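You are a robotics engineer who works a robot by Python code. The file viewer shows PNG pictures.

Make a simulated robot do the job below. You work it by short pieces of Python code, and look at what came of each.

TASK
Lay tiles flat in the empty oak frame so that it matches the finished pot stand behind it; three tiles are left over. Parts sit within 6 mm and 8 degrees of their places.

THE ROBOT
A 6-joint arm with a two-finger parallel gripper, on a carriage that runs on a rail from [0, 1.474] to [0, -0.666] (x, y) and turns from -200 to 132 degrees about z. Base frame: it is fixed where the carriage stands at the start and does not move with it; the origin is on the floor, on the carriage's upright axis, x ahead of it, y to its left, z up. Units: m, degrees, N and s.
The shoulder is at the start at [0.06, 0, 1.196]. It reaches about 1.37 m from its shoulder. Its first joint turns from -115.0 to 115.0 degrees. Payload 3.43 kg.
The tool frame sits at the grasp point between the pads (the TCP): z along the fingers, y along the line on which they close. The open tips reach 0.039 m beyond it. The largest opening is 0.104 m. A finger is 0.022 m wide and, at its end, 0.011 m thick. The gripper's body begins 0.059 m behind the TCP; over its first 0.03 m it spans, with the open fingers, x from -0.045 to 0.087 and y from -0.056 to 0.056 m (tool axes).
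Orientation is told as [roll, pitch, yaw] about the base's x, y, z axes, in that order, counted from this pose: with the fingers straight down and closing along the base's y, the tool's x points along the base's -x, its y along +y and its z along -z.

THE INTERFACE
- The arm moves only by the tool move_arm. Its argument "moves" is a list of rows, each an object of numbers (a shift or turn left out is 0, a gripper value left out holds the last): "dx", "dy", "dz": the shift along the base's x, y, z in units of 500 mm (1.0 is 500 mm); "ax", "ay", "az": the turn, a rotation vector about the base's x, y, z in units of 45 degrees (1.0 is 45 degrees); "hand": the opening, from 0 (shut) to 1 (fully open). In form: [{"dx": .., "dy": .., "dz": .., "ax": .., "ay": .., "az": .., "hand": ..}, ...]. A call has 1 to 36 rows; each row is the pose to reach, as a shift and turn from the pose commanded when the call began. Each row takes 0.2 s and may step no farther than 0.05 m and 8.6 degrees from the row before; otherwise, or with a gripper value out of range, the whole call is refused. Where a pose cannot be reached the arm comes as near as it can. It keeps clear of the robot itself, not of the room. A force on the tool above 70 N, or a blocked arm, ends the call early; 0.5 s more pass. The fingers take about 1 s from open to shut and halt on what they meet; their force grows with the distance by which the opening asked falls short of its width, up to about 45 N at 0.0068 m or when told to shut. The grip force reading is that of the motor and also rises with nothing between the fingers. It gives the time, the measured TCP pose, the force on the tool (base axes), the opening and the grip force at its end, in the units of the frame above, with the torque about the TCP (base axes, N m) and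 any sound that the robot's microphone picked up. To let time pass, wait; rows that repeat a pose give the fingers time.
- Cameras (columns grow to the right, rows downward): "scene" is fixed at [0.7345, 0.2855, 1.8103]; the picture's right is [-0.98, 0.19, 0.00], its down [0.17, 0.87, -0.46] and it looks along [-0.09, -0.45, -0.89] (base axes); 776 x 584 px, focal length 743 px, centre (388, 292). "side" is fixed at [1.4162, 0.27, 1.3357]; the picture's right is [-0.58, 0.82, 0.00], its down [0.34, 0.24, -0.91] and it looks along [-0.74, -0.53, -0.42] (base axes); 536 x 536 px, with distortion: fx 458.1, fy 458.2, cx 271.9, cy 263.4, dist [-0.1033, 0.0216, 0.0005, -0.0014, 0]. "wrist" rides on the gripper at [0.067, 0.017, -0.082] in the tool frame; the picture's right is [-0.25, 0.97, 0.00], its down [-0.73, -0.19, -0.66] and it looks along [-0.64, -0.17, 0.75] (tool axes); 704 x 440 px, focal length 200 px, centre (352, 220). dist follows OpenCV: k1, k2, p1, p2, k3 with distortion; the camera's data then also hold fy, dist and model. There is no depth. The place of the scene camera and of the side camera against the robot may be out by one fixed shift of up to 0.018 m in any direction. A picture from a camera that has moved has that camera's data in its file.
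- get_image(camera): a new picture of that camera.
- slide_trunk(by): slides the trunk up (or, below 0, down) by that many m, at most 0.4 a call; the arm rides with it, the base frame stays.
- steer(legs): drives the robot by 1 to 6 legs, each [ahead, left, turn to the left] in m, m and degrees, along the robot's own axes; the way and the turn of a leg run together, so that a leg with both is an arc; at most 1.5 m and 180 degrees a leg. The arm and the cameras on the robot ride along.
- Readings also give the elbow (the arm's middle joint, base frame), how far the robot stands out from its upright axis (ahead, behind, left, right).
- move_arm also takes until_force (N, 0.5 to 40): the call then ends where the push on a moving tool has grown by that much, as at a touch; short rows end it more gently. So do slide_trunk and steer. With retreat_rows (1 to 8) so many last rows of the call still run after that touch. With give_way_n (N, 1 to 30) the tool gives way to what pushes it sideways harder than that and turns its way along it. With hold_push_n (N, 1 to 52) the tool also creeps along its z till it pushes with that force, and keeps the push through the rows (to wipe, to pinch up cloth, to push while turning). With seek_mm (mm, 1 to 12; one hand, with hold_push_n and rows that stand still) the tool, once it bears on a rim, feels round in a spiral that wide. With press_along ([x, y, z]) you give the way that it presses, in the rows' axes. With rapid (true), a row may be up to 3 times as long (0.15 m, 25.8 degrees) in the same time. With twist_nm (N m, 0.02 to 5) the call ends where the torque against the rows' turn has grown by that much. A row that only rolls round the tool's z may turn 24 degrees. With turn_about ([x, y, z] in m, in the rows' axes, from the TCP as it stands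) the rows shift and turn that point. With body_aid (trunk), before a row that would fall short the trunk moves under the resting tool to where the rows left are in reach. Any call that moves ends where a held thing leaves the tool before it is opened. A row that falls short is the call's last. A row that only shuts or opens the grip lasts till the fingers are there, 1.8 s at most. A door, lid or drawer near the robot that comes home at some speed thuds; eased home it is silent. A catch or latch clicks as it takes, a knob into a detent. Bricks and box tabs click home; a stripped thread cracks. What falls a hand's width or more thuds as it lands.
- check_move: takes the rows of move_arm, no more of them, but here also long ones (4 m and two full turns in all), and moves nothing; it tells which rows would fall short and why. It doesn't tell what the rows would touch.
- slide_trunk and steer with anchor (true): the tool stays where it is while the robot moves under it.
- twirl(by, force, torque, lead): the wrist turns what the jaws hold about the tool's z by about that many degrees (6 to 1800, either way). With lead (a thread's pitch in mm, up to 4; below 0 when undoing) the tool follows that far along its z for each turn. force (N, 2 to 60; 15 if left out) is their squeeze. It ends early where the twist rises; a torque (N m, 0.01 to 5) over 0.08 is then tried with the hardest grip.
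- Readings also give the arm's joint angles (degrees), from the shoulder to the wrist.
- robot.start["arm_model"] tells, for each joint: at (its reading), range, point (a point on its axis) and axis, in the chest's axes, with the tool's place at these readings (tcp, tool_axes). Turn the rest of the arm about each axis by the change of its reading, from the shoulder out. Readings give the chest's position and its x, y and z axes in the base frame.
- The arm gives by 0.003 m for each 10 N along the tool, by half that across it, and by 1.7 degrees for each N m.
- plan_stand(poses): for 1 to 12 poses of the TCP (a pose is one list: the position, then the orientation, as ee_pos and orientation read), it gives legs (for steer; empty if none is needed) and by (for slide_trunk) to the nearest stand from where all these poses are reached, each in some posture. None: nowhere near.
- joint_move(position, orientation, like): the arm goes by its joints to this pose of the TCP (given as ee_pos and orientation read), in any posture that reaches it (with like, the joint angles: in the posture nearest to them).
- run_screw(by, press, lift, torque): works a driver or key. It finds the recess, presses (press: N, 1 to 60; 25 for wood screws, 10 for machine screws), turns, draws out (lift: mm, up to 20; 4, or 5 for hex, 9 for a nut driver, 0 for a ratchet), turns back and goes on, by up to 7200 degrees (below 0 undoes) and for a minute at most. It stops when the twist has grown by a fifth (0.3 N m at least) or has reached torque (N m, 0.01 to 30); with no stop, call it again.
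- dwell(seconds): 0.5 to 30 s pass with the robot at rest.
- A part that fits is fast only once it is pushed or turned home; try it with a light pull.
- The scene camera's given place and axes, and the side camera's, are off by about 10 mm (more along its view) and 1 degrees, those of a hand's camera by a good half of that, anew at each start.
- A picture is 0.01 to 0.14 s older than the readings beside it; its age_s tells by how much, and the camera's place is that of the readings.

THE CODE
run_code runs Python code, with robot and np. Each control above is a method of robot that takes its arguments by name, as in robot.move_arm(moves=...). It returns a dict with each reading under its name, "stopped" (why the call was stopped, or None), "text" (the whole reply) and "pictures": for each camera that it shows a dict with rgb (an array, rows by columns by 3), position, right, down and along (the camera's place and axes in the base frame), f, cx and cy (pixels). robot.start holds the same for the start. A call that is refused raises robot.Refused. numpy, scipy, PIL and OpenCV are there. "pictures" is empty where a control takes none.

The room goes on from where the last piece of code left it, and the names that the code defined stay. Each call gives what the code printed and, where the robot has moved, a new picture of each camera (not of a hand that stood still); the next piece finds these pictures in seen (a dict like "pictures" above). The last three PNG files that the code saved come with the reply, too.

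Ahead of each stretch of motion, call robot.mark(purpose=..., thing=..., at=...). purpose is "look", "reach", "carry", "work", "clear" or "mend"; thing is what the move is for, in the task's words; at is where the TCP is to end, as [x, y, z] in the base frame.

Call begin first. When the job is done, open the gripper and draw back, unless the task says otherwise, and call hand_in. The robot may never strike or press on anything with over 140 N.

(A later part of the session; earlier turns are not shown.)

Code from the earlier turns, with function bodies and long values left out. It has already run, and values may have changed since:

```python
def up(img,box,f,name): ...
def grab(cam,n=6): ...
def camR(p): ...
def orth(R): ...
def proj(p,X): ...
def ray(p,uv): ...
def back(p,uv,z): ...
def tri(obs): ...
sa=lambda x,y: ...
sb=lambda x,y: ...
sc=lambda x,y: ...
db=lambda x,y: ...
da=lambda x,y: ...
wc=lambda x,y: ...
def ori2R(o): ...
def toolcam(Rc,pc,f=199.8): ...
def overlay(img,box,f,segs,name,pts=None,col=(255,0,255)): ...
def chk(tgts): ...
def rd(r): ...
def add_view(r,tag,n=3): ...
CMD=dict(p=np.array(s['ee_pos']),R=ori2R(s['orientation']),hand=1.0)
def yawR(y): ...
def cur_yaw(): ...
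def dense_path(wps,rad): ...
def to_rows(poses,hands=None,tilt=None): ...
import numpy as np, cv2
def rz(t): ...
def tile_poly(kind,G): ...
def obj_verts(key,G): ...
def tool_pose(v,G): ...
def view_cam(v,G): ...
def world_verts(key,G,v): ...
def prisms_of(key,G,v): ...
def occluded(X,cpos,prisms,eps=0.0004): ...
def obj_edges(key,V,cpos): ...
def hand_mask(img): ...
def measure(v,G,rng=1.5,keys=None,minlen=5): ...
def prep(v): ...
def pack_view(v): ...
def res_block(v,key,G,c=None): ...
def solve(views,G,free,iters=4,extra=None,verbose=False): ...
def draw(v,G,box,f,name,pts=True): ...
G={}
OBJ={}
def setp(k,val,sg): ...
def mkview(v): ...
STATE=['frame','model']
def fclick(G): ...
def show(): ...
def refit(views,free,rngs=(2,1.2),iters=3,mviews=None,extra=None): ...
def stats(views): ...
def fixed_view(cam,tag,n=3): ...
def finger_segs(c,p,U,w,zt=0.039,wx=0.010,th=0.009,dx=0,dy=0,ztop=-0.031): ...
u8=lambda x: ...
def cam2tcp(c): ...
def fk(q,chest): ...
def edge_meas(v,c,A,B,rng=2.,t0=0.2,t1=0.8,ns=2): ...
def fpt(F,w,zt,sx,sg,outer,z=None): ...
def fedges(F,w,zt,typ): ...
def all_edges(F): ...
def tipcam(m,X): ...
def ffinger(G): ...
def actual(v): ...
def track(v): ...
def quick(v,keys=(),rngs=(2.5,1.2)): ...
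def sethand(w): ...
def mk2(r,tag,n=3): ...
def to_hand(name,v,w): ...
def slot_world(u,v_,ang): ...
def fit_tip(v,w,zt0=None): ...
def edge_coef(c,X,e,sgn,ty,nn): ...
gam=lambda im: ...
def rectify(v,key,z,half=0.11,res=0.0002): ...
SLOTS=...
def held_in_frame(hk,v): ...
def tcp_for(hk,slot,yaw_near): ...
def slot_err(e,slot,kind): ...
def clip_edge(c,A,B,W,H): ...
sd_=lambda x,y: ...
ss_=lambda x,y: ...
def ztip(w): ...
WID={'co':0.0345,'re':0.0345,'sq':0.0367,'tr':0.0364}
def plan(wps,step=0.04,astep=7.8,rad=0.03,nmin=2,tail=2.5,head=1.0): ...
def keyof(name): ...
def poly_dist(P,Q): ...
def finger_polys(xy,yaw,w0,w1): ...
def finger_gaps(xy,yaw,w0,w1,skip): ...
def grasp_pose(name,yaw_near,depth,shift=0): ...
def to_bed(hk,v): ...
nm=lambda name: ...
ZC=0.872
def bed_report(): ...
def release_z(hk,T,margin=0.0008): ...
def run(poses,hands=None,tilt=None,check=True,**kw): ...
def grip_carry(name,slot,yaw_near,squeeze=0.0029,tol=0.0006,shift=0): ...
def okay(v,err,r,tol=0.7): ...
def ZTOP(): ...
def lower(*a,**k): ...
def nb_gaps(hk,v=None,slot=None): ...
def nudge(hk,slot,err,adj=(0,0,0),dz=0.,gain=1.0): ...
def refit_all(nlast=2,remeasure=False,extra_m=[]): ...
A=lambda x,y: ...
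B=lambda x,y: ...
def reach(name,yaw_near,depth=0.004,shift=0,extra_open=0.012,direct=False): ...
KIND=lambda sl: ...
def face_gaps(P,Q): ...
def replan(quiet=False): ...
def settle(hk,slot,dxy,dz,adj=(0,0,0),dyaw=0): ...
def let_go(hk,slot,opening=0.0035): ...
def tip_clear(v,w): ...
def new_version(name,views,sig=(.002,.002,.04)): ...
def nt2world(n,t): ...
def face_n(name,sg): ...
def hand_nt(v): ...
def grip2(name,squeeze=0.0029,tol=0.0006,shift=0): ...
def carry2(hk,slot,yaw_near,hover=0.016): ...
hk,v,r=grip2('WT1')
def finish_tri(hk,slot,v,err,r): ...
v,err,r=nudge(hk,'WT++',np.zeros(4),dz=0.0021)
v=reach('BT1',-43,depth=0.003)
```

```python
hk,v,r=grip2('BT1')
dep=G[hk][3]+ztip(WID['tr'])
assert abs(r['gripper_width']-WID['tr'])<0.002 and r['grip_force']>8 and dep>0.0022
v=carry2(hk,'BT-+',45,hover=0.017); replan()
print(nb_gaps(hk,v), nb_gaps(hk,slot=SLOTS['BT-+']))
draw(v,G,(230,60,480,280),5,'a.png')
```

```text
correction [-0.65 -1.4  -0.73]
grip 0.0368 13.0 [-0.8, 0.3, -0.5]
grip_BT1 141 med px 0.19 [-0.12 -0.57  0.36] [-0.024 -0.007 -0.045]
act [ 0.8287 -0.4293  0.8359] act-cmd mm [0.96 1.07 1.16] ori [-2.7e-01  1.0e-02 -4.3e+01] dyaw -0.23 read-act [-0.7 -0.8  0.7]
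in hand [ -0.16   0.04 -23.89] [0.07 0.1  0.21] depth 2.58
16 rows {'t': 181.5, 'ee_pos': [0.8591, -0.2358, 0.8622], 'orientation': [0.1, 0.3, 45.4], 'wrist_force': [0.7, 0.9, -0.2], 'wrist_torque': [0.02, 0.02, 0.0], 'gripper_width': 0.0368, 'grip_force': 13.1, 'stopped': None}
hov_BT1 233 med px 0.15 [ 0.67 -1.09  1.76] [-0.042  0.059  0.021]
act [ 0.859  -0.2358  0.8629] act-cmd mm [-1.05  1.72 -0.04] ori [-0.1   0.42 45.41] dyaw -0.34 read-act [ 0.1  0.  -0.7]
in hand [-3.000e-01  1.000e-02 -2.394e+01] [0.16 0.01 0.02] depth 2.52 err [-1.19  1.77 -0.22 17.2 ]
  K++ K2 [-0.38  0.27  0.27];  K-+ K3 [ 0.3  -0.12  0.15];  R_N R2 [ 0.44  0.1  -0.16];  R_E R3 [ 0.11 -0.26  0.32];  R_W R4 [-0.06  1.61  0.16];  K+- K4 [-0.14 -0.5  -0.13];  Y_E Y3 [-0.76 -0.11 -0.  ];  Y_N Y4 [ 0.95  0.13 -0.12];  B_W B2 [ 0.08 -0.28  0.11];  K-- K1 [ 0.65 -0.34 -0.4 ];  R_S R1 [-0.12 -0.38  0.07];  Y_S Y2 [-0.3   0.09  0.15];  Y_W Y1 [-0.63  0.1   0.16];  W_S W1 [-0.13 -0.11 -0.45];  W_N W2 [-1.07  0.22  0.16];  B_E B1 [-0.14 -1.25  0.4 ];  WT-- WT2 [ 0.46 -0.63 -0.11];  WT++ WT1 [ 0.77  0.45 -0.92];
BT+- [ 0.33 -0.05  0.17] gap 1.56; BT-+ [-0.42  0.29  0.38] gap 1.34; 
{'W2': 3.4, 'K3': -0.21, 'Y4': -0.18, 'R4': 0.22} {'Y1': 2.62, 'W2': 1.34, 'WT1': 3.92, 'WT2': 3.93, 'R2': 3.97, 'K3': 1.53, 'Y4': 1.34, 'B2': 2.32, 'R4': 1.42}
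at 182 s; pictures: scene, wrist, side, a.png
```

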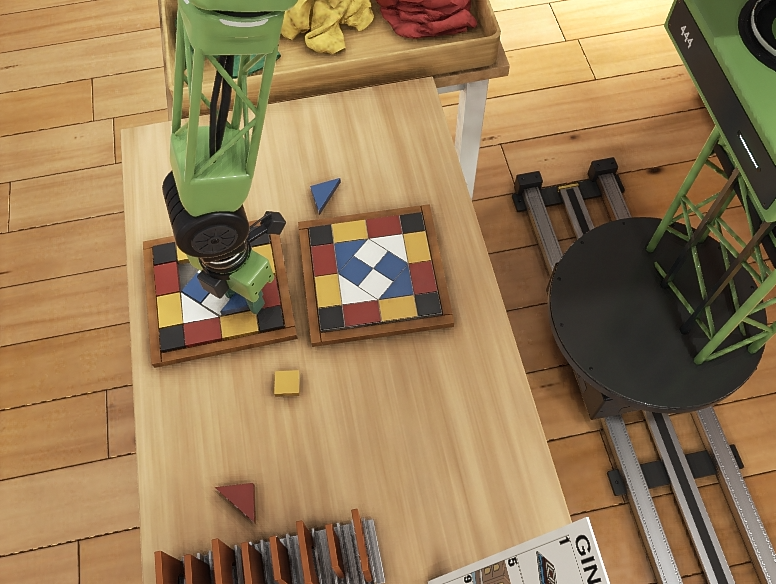

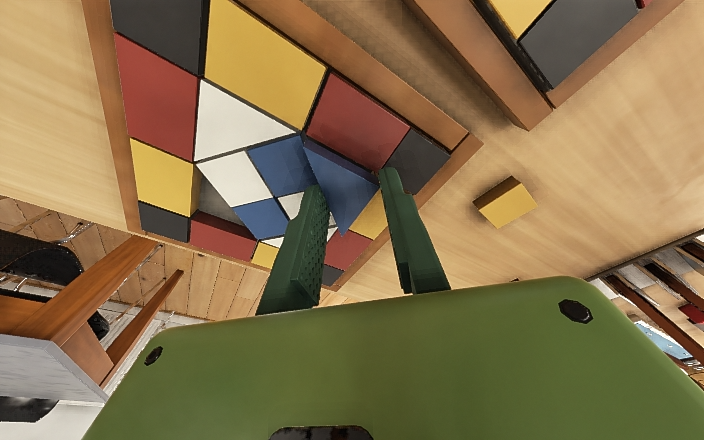

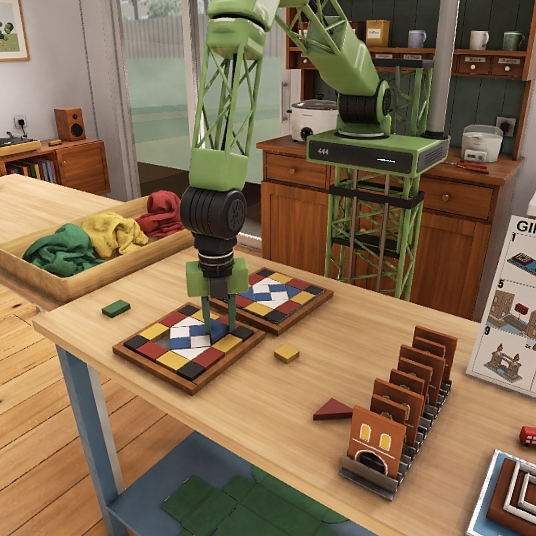

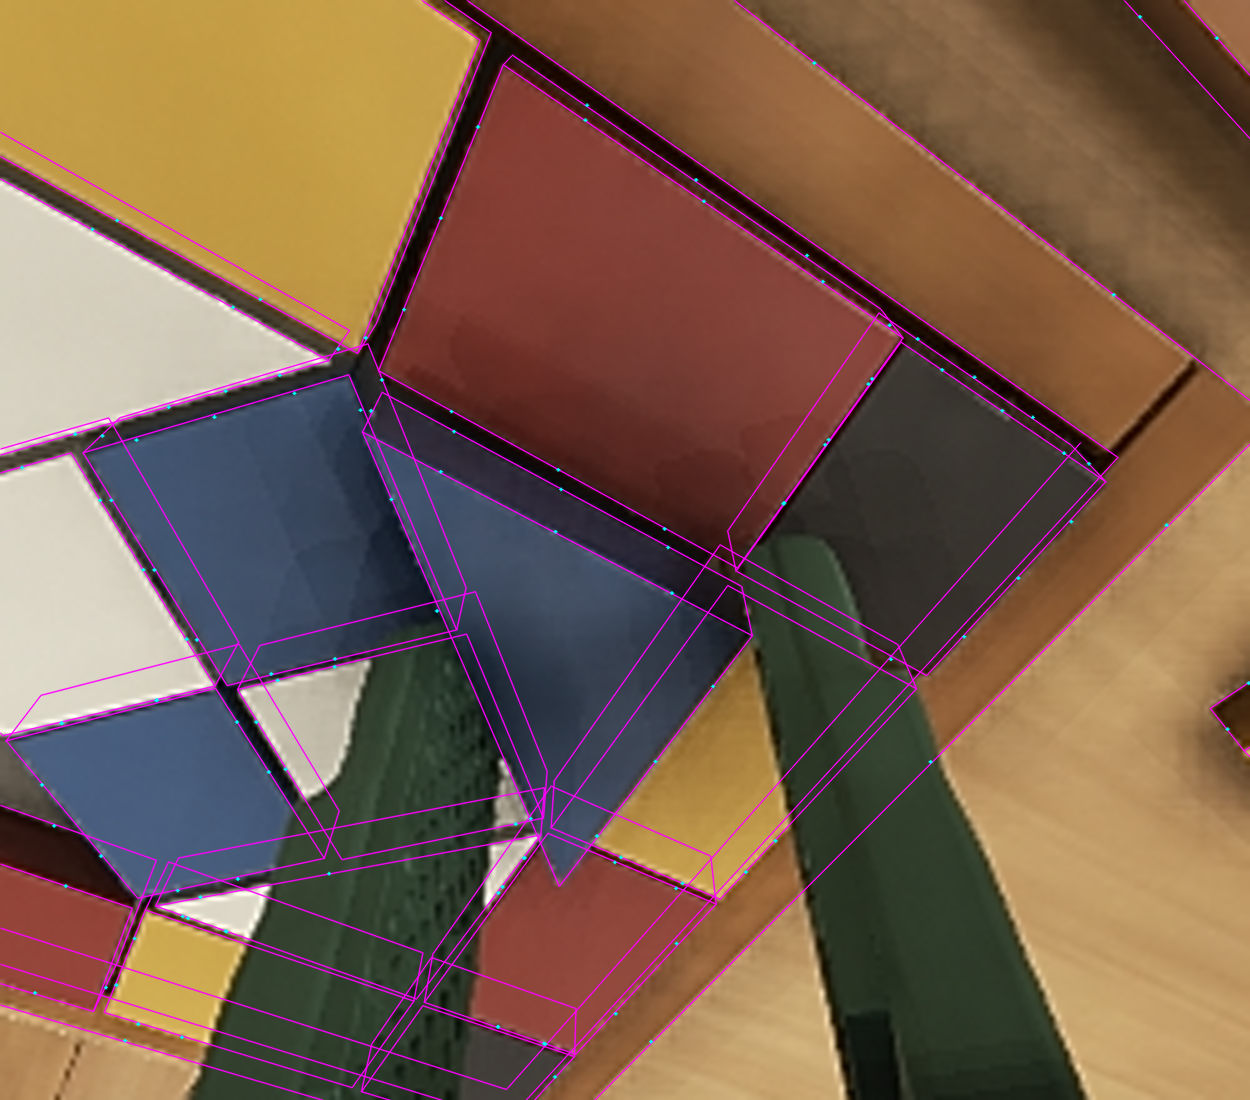

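```python
v,err,r=lower(hk,'BT-+',al=np.array([0.55,0.5]),zlag=0.0002)
v=finish_tri(hk,'BT-+',v,err,r)
```

```text
release over bed by 5.06 [('W2b54', -11.5), ('K3b28', -11.5), ('Y4b40', -6.6), ('B2b42', -9.9), ('R4b34', -9.1)]
6 rows {'t': 183.1, 'ee_pos': [0.8598, -0.239, 0.8514], 'orientation': [0.0, 0.4, 45.7], 'wrist_force': [-0.4, -1.1, 0.0], 'wrist_torque': [-0.04, 0.02, 0.01], 'gripper_width': 0.0368, 'grip_force': 12.3, 'stopped': None}
in_BT1 235 med px 0.17 [ 0.23 -1.08 -0.08] [-0.029  0.002  0.021]
act [ 0.8604 -0.2387  0.8503] act-cmd mm [-0.17 -0.09 -0.27] ori [-0.08  0.43 45.86] dyaw -0.01 read-act [-0.6 -0.3  1.1]
err [ 0.26 -1.16  0.22  4.59]
tip clear 2.07 {'Y1': 2.6, 'W2': 0.33, 'WT2': 2.9, 'R2': 3.82, 'K3': 2.83, 'Y4': 2.43, 'B2': 1.16, 'R4': 1.57}
at 183 s; pictures: scene, wrist, side, a.png
```

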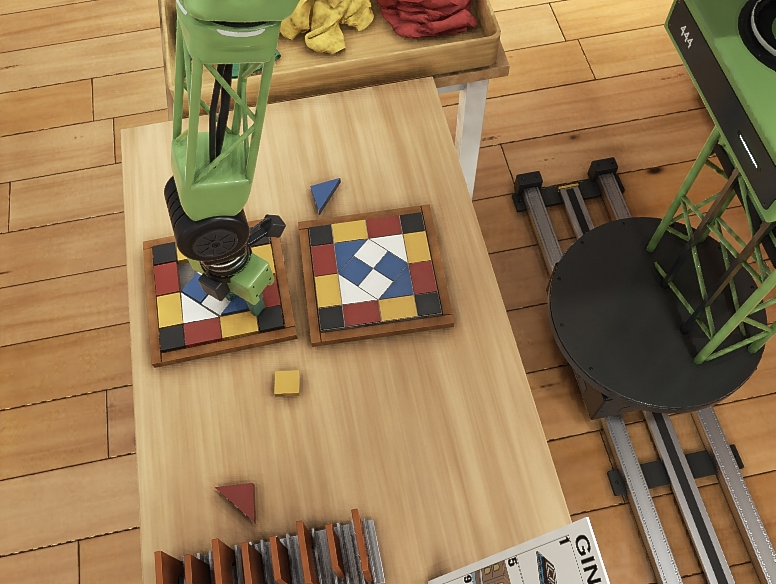

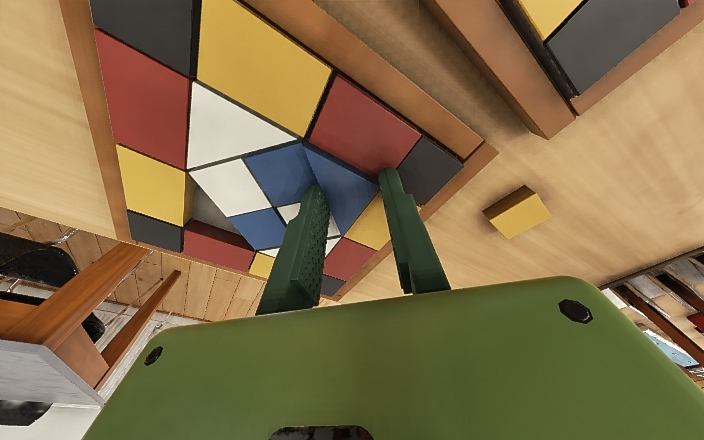

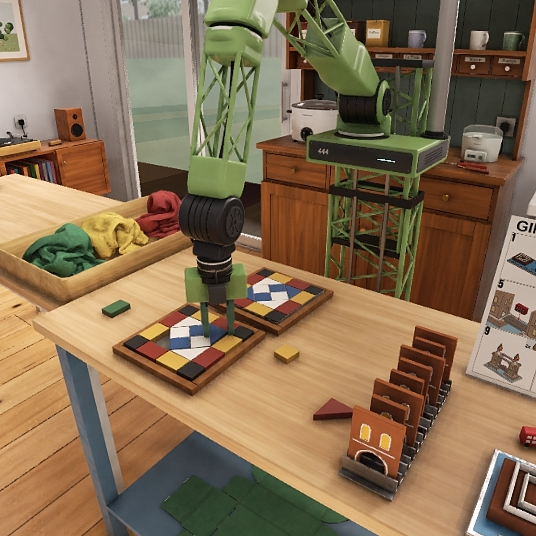

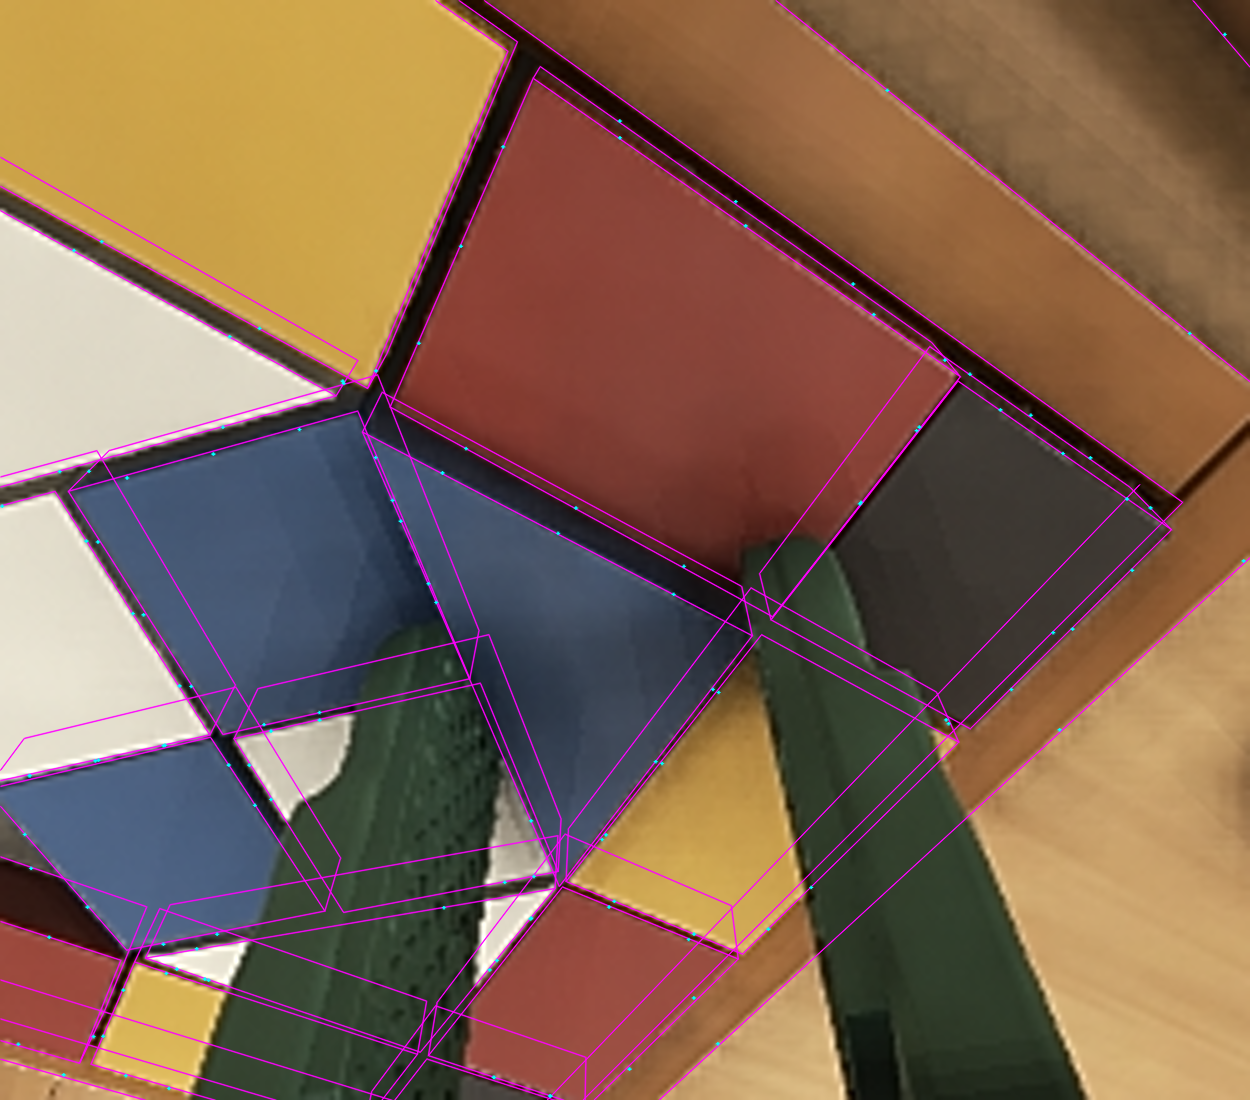

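```python
v,err,r=nudge(hk,'BT-+',np.array([0.2,-1.0,0,0]),dz=0.0016)
v=finish_tri(hk,'BT-+',v,err,r)
```

```text
{'t': 183.6, 'ee_pos': [0.8606, -0.2375, 0.8506], 'orientation': [0.0, 0.3, 45.8], 'wrist_force': [-0.4, -0.5, -1.1], 'wrist_torque': [0.0, -0.04, -0.02], 'gripper_width': 0.0368, 'grip_force': 13.1, 'stopped': None}
act [ 0.8604 -0.2376  0.8512] act-cmd mm [ 0.02  0.03 -0.92] ori [-0.1   0.39 45.87] dyaw -0.0 read-act [ 0.2  0.1 -0.6]
err [ 0.26 -0.03  0.23  5.54]
tip clear 3.01 {'Y1': 2.63, 'W2': 1.11, 'WT1': 3.78, 'WT2': 3.71, 'R2': 3.81, 'K3': 1.69, 'Y4': 1.3, 'B2': 1.95, 'R4': 1.59}
released {'t': 184.2, 'ee_pos': [0.8607, -0.2376, 0.8507], 'orientation': [-0.1, 0.4, 45.9], 'wrist_force': [0.4, -0.6, -0.8], 'wrist_torque': [-0.01, -0.02, 0.02], 'gripper_width': 0.0407, 'grip_force': 0.0, 'stopped': None}
rel_BT1 240 med px 0.14 [-0.24  0.77 -0.73] [ 0.013  0.039 -0.039]
act [ 0.8604 -0.2375  0.8517] act-cmd mm [ 0.03  0.15 -0.48] ori [-0.11  0.41 45.86] dyaw -0.01 read-act [ 0.3 -0.1 -1. ]
  K++ K2 [-0.38  0.27  0.27];  K-+ K3 [ 0.3  -0.12  0.15];  R_N R2 [ 0.44  0.1  -0.16];  R_E R3 [ 0.11 -0.26  0.32];  R_W R4 [-0.06  1.61  0.16];  K+- K4 [-0.14 -0.5  -0.13];  Y_E Y3 [-0.76 -0.11 -0.  ];  Y_N Y4 [ 0.95  0.13 -0.12];  B_W B2 [ 0.08 -0.28  0.11];  K-- K1 [ 0.65 -0.34 -0.4 ];  R_S R1 [-0.12 -0.38  0.07];  Y_S Y2 [-0.3   0.09  0.15];  Y_W Y1 [-0.63  0.1   0.16];  W_S W1 [-0.13 -0.11 -0.45];  W_N W2 [-1.07  0.22  0.16];  B_E B1 [-0.14 -1.25  0.4 ];  WT-- WT2 [ 0.46 -0.63 -0.11];  WT++ WT1 [ 0.77  0.45 -0.92];  BT-+ BT1 [-0.43  0.75 -0.36];
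at 184 s; pictures: scene, wrist, side, a.png
```

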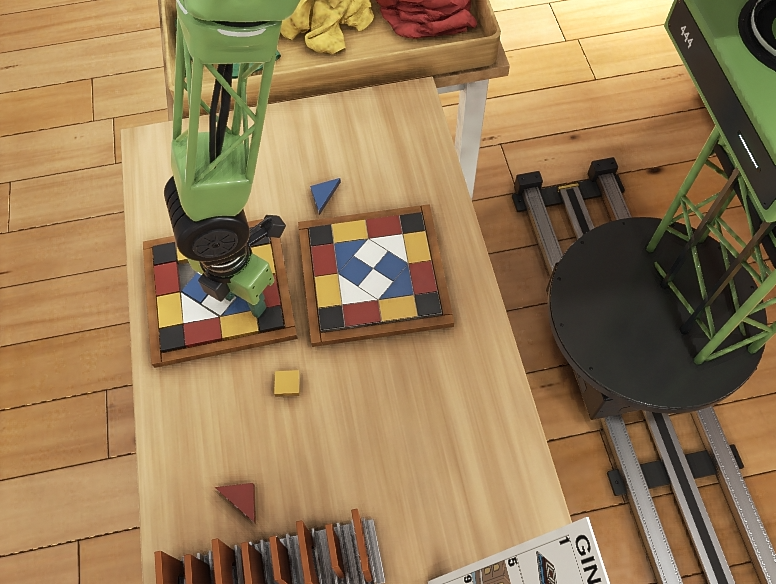

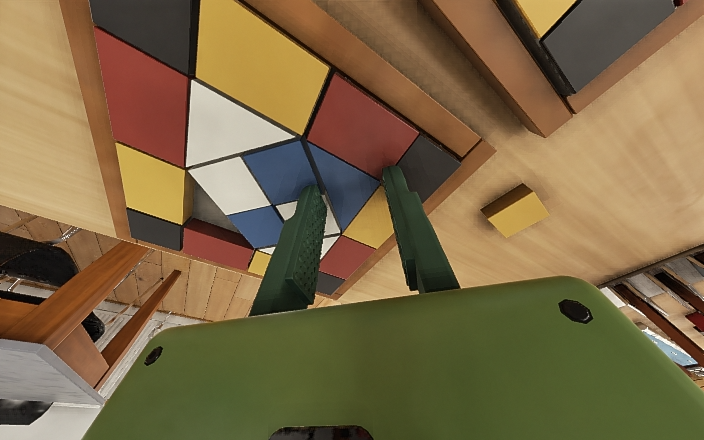

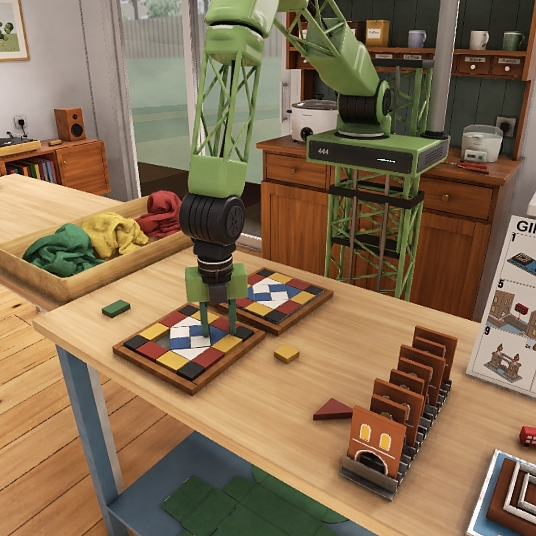

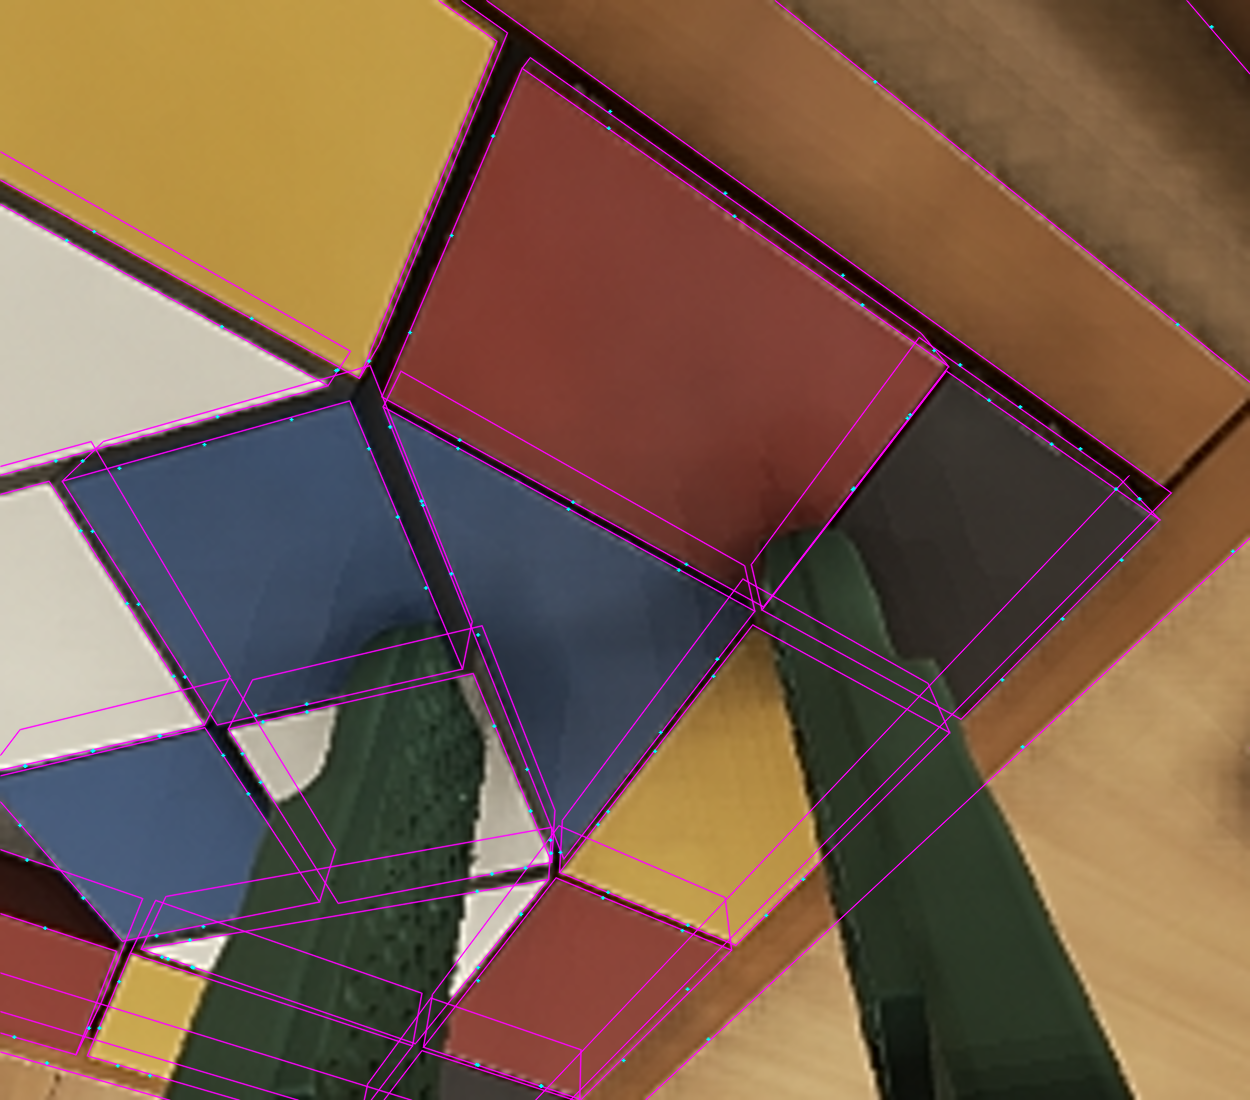

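```python
print([k for k in STATE if OBJ[k].get('on') not in ('bed',)])
v=reach('BT2',52,depth=0.003)
draw(v,G,(230,60,480,280),5,'a.png')
```

```text
['frame', 'model', 'G', 'BT2', 'YS', 'RT']
grasp [ 0.7193 -0.4231  0.8352 51.6263] finger gaps []
11 rows {'t': 186.7, 'ee_pos': [0.7182, -0.4231, 0.8357], 'orientation': [-0.2, -0.2, 51.2], 'wrist_force': [0.0, 0.9, 0.2], 'wrist_torque': [-0.03, 0.03, -0.01], 'gripper_width': 0.0487, 'grip_force': 0.0, 'stopped': None}
at_BT2 32 med px 0.08 [ 0.76 -0.75 -0.17] [0.037 0.078 0.018]
act [ 0.7183 -0.4235  0.8352] act-cmd mm [-1.   -0.68 -0.32] ori [-0.16 -0.11 51.36] dyaw -0.26 read-act [-0.1  0.4  0.5]
tile in hand frame [  0.87  -0.48 -23.45] depth when shut 3.02
at 187 s; pictures: scene, wrist, side, a.png
```

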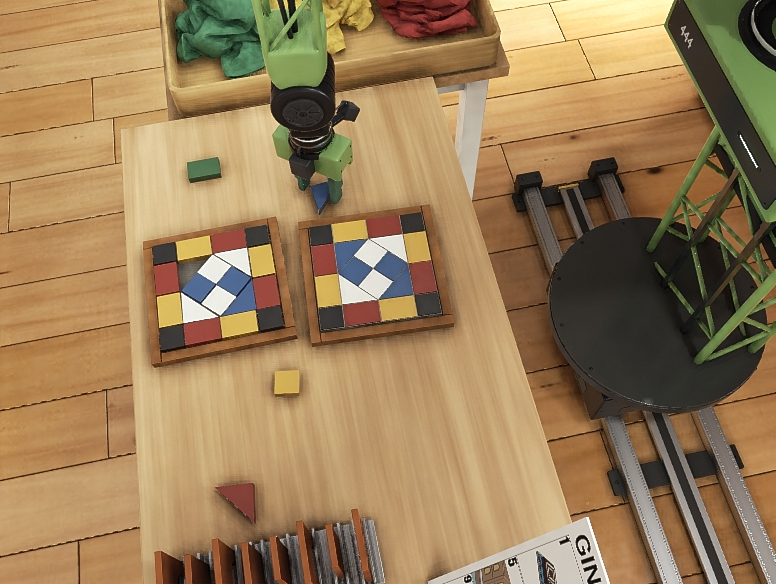

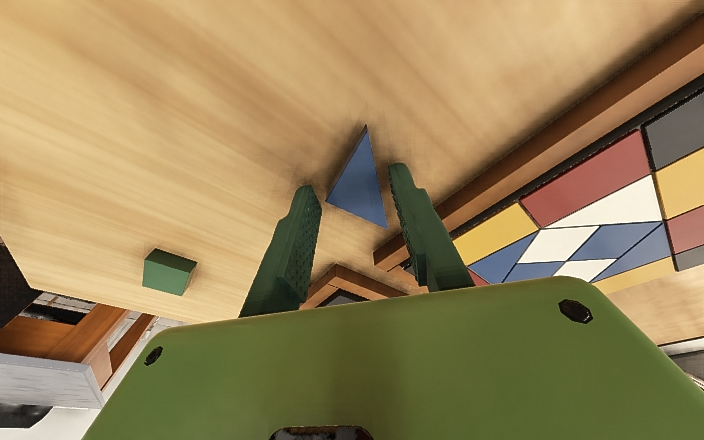

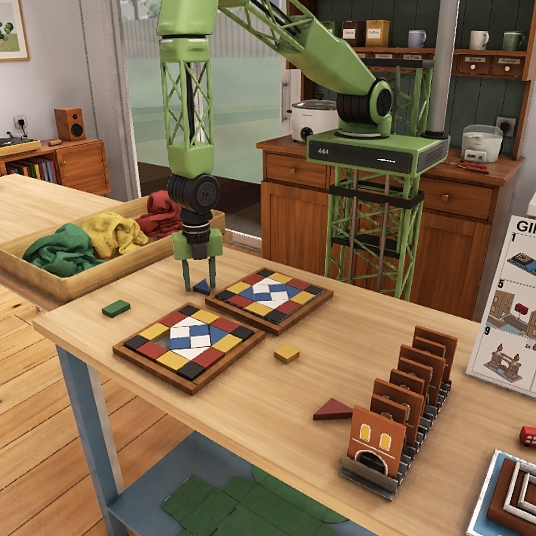

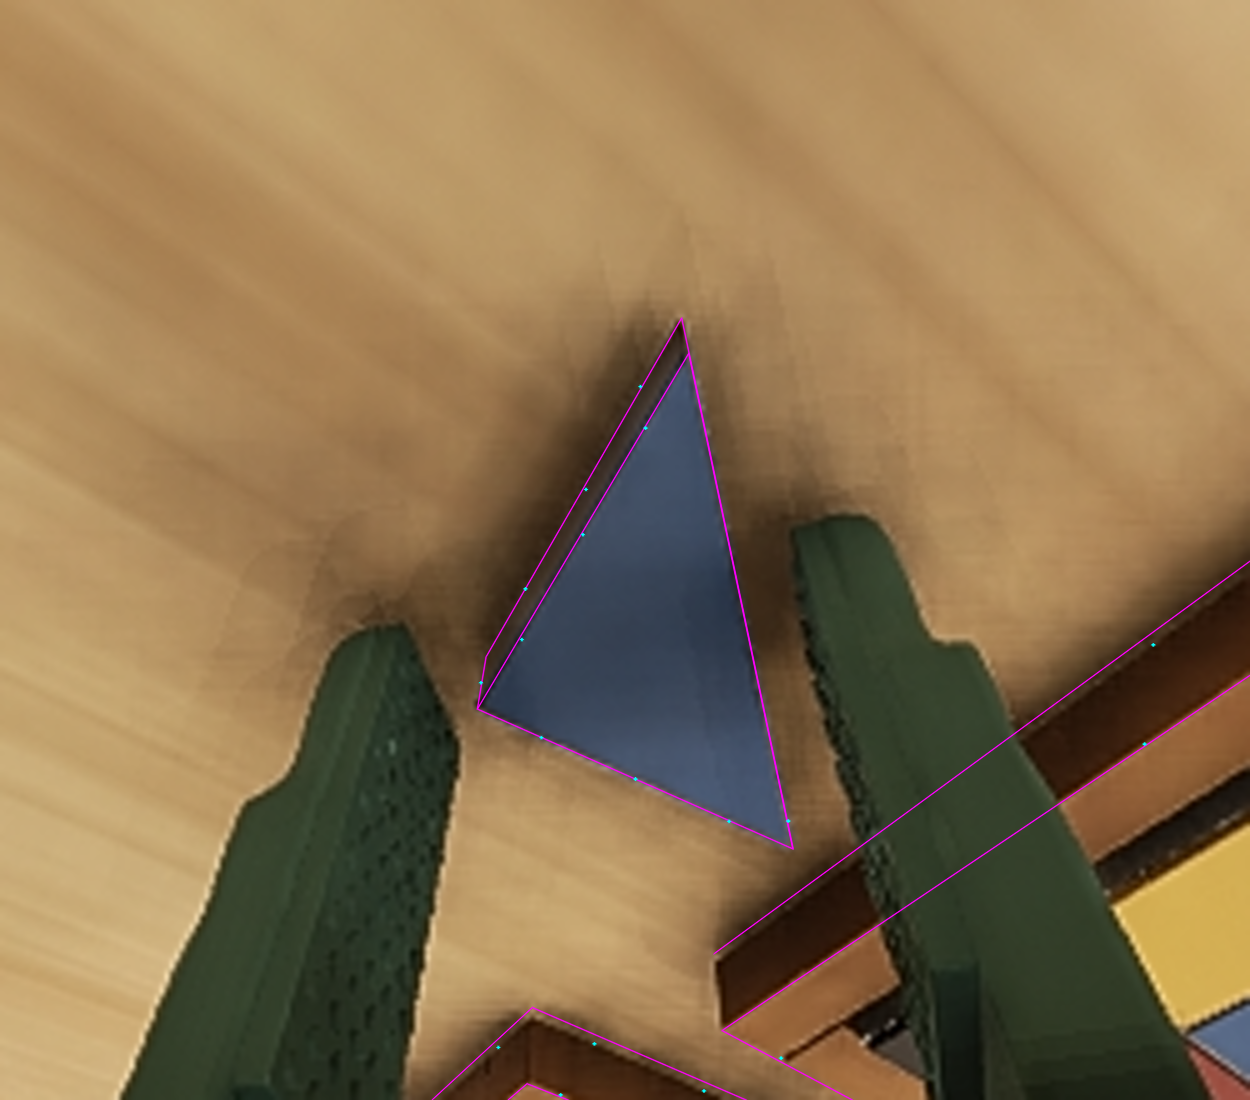

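```python
hk,v,r=grip2('BT2')
dep=G[hk][3]+ztip(WID['tr'])
assert abs(r['gripper_width']-WID['tr'])<0.002 and r['grip_force']>8 and dep>0.002
T=tcp_for(hk,SLOTS['BT+-'],45); p=CMD['p']; y0=cur_yaw()
P=plan([(p[0],p[1],ZC+.003,y0),(T[0],T[1],ZC+.003,T[3]),(T[0],T[1],T[2]+0.017,T[3])],step=0.036,rad=0.02,tail=3)
Q=np.vstack([np.r_[p,y0],P]); ts=np.linspace(0,len(Q)-1,80); D=np.stack([np.interp(ts,np.arange(len(Q)),Q[:,j]) for j in range(4)],1)
worst=9
for q in D[:60]:
    poly=(tile_poly('tr',G)@rz(G[hk][2]).T+G[hk][:2])@rz(np.radians(q[3])).T+q[:2]; zb=q[2]+G[hk][3]-G['t'][0]
    for k in ('frame','model'):
        for Pp,z0,z1 in prisms_of(k,G,None):
            worst=min(worst,max(poly_dist(poly,Pp),zb-ZTOP()))
print('least clearance mm',round(worst*1000,1))
assert worst>0.005
v=carry2(hk,'BT+-',45,hover=0.017); replan()
print(nb_gaps(hk,v), nb_gaps(hk,slot=SLOTS['BT+-']))
draw(v,G,(230,60,480,280),5,'a.png')
```

```text
grip 0.0368 16.4 [-0.4, 0.5, 1.0]
grip_BT2 31 med px 0.08 [ 0.82 -0.63  0.14] [ 0.014  0.041 -0.026]
act [ 0.7185 -0.4234  0.8353] act-cmd mm [-0.85 -0.56 -0.21] ori [-0.2  -0.11 51.32] dyaw -0.31 read-act [-0.2  0.3  0.2]
in hand [  1.07   0.25 -23.58] [-1.7946e+02 -1.6000e-01  6.0000e-02] depth 2.88
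least clearance mm 11.0
12 rows {'t': 190.0, 'ee_pos': [0.9419, -0.3187, 0.8609], 'orientation': [-0.4, -0.1, 45.1], 'wrist_force': [1.2, 0.4, -1.0], 'wrist_torque': [-0.01, 0.01, 0.0], 'gripper_width': 0.0368, 'grip_force': 15.9, 'stopped': None}
hov_BT2 208 med px 0.17 [1.21 0.41 0.77] [-0.002  0.043  0.035]
act [ 0.9414 -0.3191  0.8618] act-cmd mm [-0.48  0.5  -0.86] ori [-3.200e-01 -4.000e-02  4.516e+01] dyaw -0.11 read-act [ 0.5  0.4 -0.9]
in hand [  0.92   0.04 -23.17] [-179.64   -0.76    1.08] depth 3.3 err [-0.32  0.47 -0.07 16.87]
  K++ K2 [-0.38  0.27  0.27];  K-+ K3 [ 0.31 -0.14  0.17];  R_N R2 [ 0.45  0.09 -0.15];  R_E R3 [ 0.11 -0.25  0.32];  R_W R4 [-0.06  1.61  0.17];  K+- K4 [-0.15 -0.49 -0.1 ];  Y_E Y3 [-0.76 -0.11  0.01];  Y_N Y4 [ 0.97  0.14 -0.12];  B_W B2 [ 0.1  -0.28  0.12];  K-- K1 [ 0.66 -0.32 -0.32];  R_S R1 [-0.14 -0.41  0.07];  Y_S Y2 [-0.31  0.1   0.12];  Y_W Y1 [-0.62  0.11  0.16];  W_S W1 [-0.05 -0.08 -0.33];  W_N W2 [-1.05  0.22  0.17];  B_E B1 [-0.15 -1.27  0.42];  WT-- WT2 [ 0.49 -0.63 -0.13];  WT++ WT1 [ 0.78  0.48 -0.95];  BT-+ BT1 [-0.3   0.93 -0.39];
BT+- [ 0.34 -0.05  0.18] gap 1.55; 
{'W1': 1.41, 'Y2': 1.76, 'R1': 3.27, 'B1': 1.28, 'WT1': 3.62, 'Y3': 2.86, 'R3': 1.82, 'K4': 2.39} {'W1': 1.74, 'Y2': 1.58, 'R1': 3.62, 'B1': 1.6, 'WT1': 3.89, 'Y3': 2.97, 'R3': 1.55, 'K4': 2.26}
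at 190 s; pictures: scene, wrist, side, a.png
```

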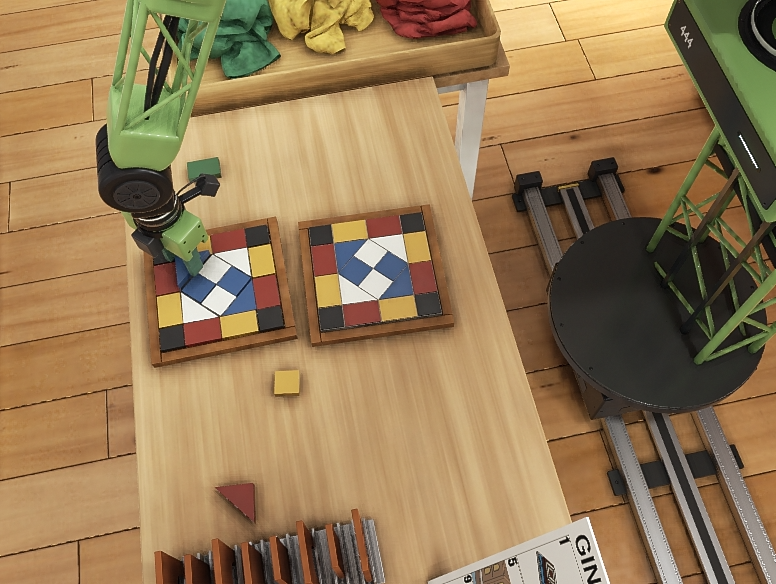

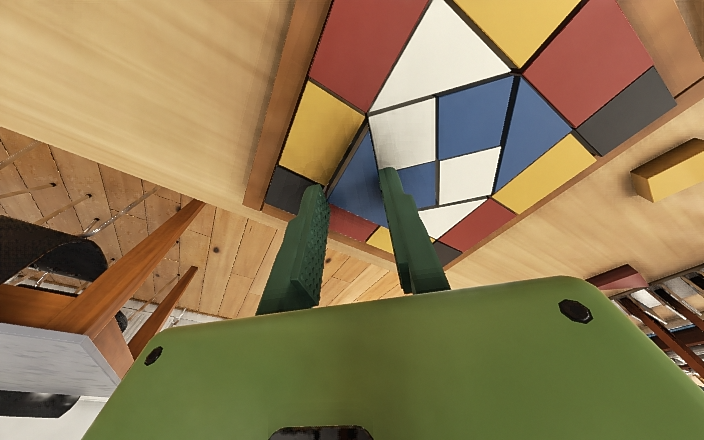

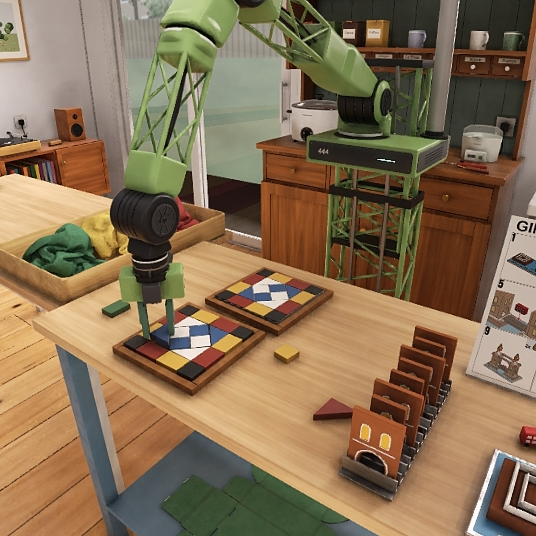

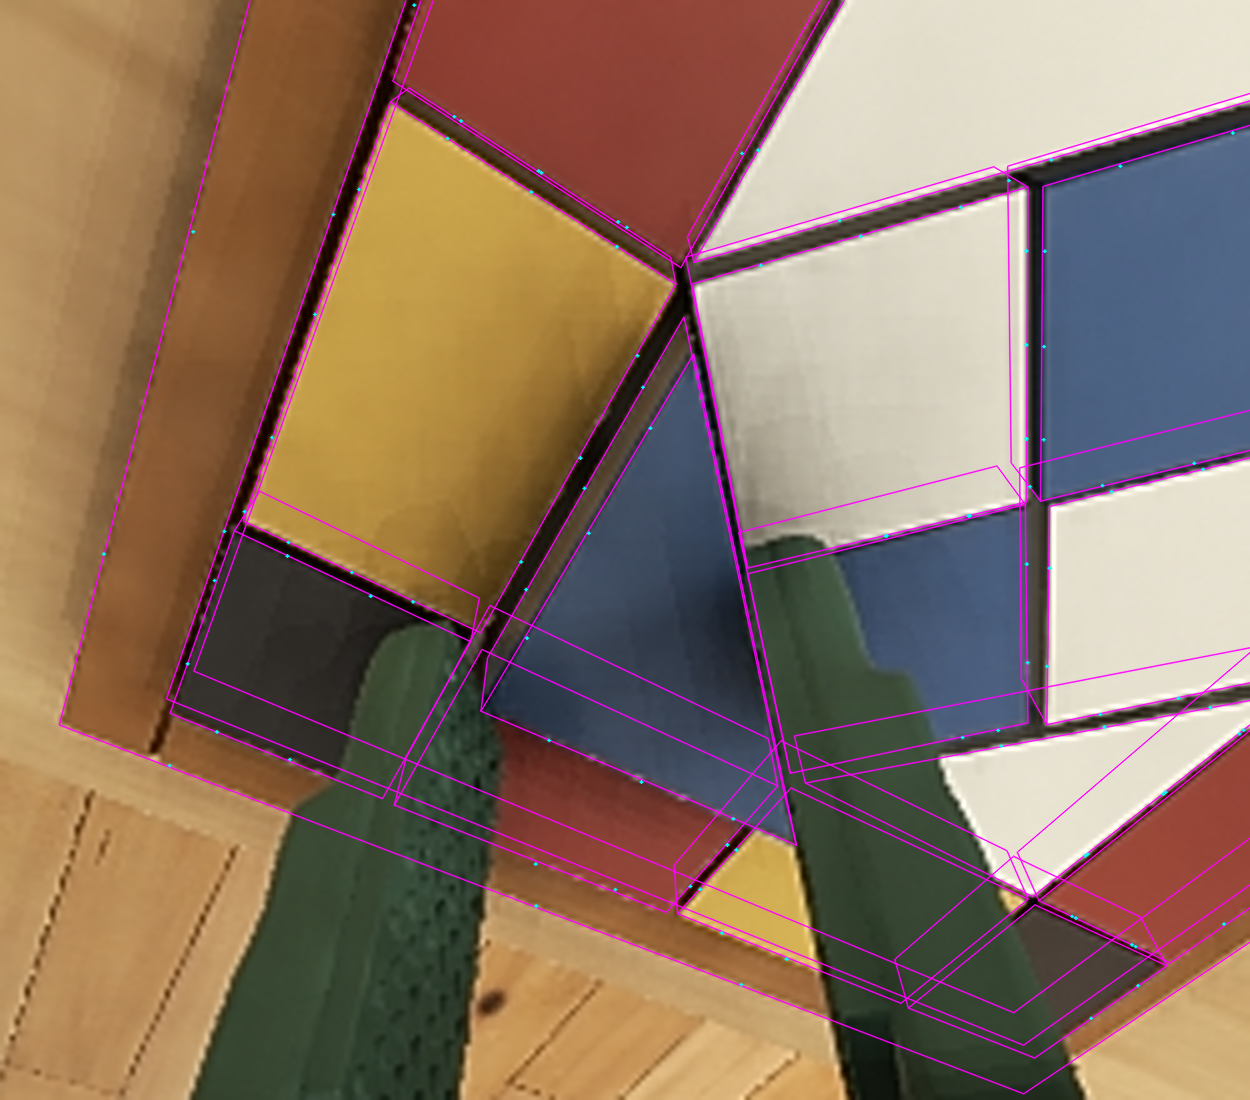

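```python
v,err,r=lower(hk,'BT+-',zlag=-0.0008)
v=finish_tri(hk,'BT+-',v,err,r)
```

```text
release over bed by 5.84 [('W1b58', -10.5), ('Y2b48', -7.8), ('B1b56', -11.3), ('R3b32', -7.4), ('K4b36', -10.8)]
5 rows {'t': 191.4, 'ee_pos': [0.9412, -0.3205, 0.8532], 'orientation': [-0.4, -0.2, 45.1], 'wrist_force': [0.2, 0.9, -0.5], 'wrist_torque': [-0.01, -0.02, -0.02], 'gripper_width': 0.0368, 'grip_force': 15.9, 'stopped': None}
in_BT2 201 med px 0.14 [-0.44  0.1  -0.05] [-0.037  0.106  0.02 ]
act [ 0.9415 -0.3199  0.8526] act-cmd mm [-0.6  -0.08  1.06] ori [-0.38 -0.08 45.17] dyaw -0.26 read-act [-0.3 -0.6  0.6]
err [-0.28 -0.38 -0.06  7.7 ]
tip clear 4.4 {'W1': 2.07, 'Y2': 0.91, 'R1': 3.34, 'B1': 1.93, 'WT2': 3.47, 'Y3': 3.72, 'R3': 1.76, 'K4': 1.58}
released {'t': 191.9, 'ee_pos': [0.9412, -0.3203, 0.8532], 'orientation': [-0.4, -0.1, 45.1], 'wrist_force': [-0.9, 0.1, 0.0], 'wrist_torque': [0.02, 0.0, 0.01], 'gripper_width': 0.0409, 'grip_force': 0.1, 'stopped': None}
rel_BT2 202 med px 0.16 [-0.49 -0.06  0.01] [-0.02   0.096  0.014]
act [ 0.9414 -0.32    0.8526] act-cmd mm [-0.66 -0.15  1.01] ori [-0.38 -0.09 45.17] dyaw -0.26 read-act [-0.2 -0.3  0.6]
  K++ K2 [-0.38  0.27  0.27];  K-+ K3 [ 0.31 -0.14  0.17];  R_N R2 [ 0.45  0.09 -0.15];  R_E R3 [ 0.11 -0.25  0.32];  R_W R4 [-0.06  1.61  0.17];  K+- K4 [-0.15 -0.49 -0.1 ];  Y_E Y3 [-0.76 -0.11  0.01];  Y_N Y4 [ 0.97  0.14 -0.12];  B_W B2 [ 0.1  -0.28  0.12];  K-- K1 [ 0.66 -0.32 -0.32];  R_S R1 [-0.14 -0.41  0.07];  Y_S Y2 [-0.31  0.1   0.12];  Y_W Y1 [-0.62  0.11  0.16];  W_S W1 [-0.05 -0.08 -0.33];  W_N W2 [-1.05  0.22  0.17];  B_E B1 [-0.15 -1.27  0.42];  WT-- WT2 [ 0.49 -0.63 -0.13];  WT++ WT1 [ 0.78  0.48 -0.95];  BT-+ BT1 [-0.3   0.93 -0.39];  BT+- BT2 [ 0.41 -0.75 -0.35];
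at 192 s; pictures: scene, wrist, side, a.png
```

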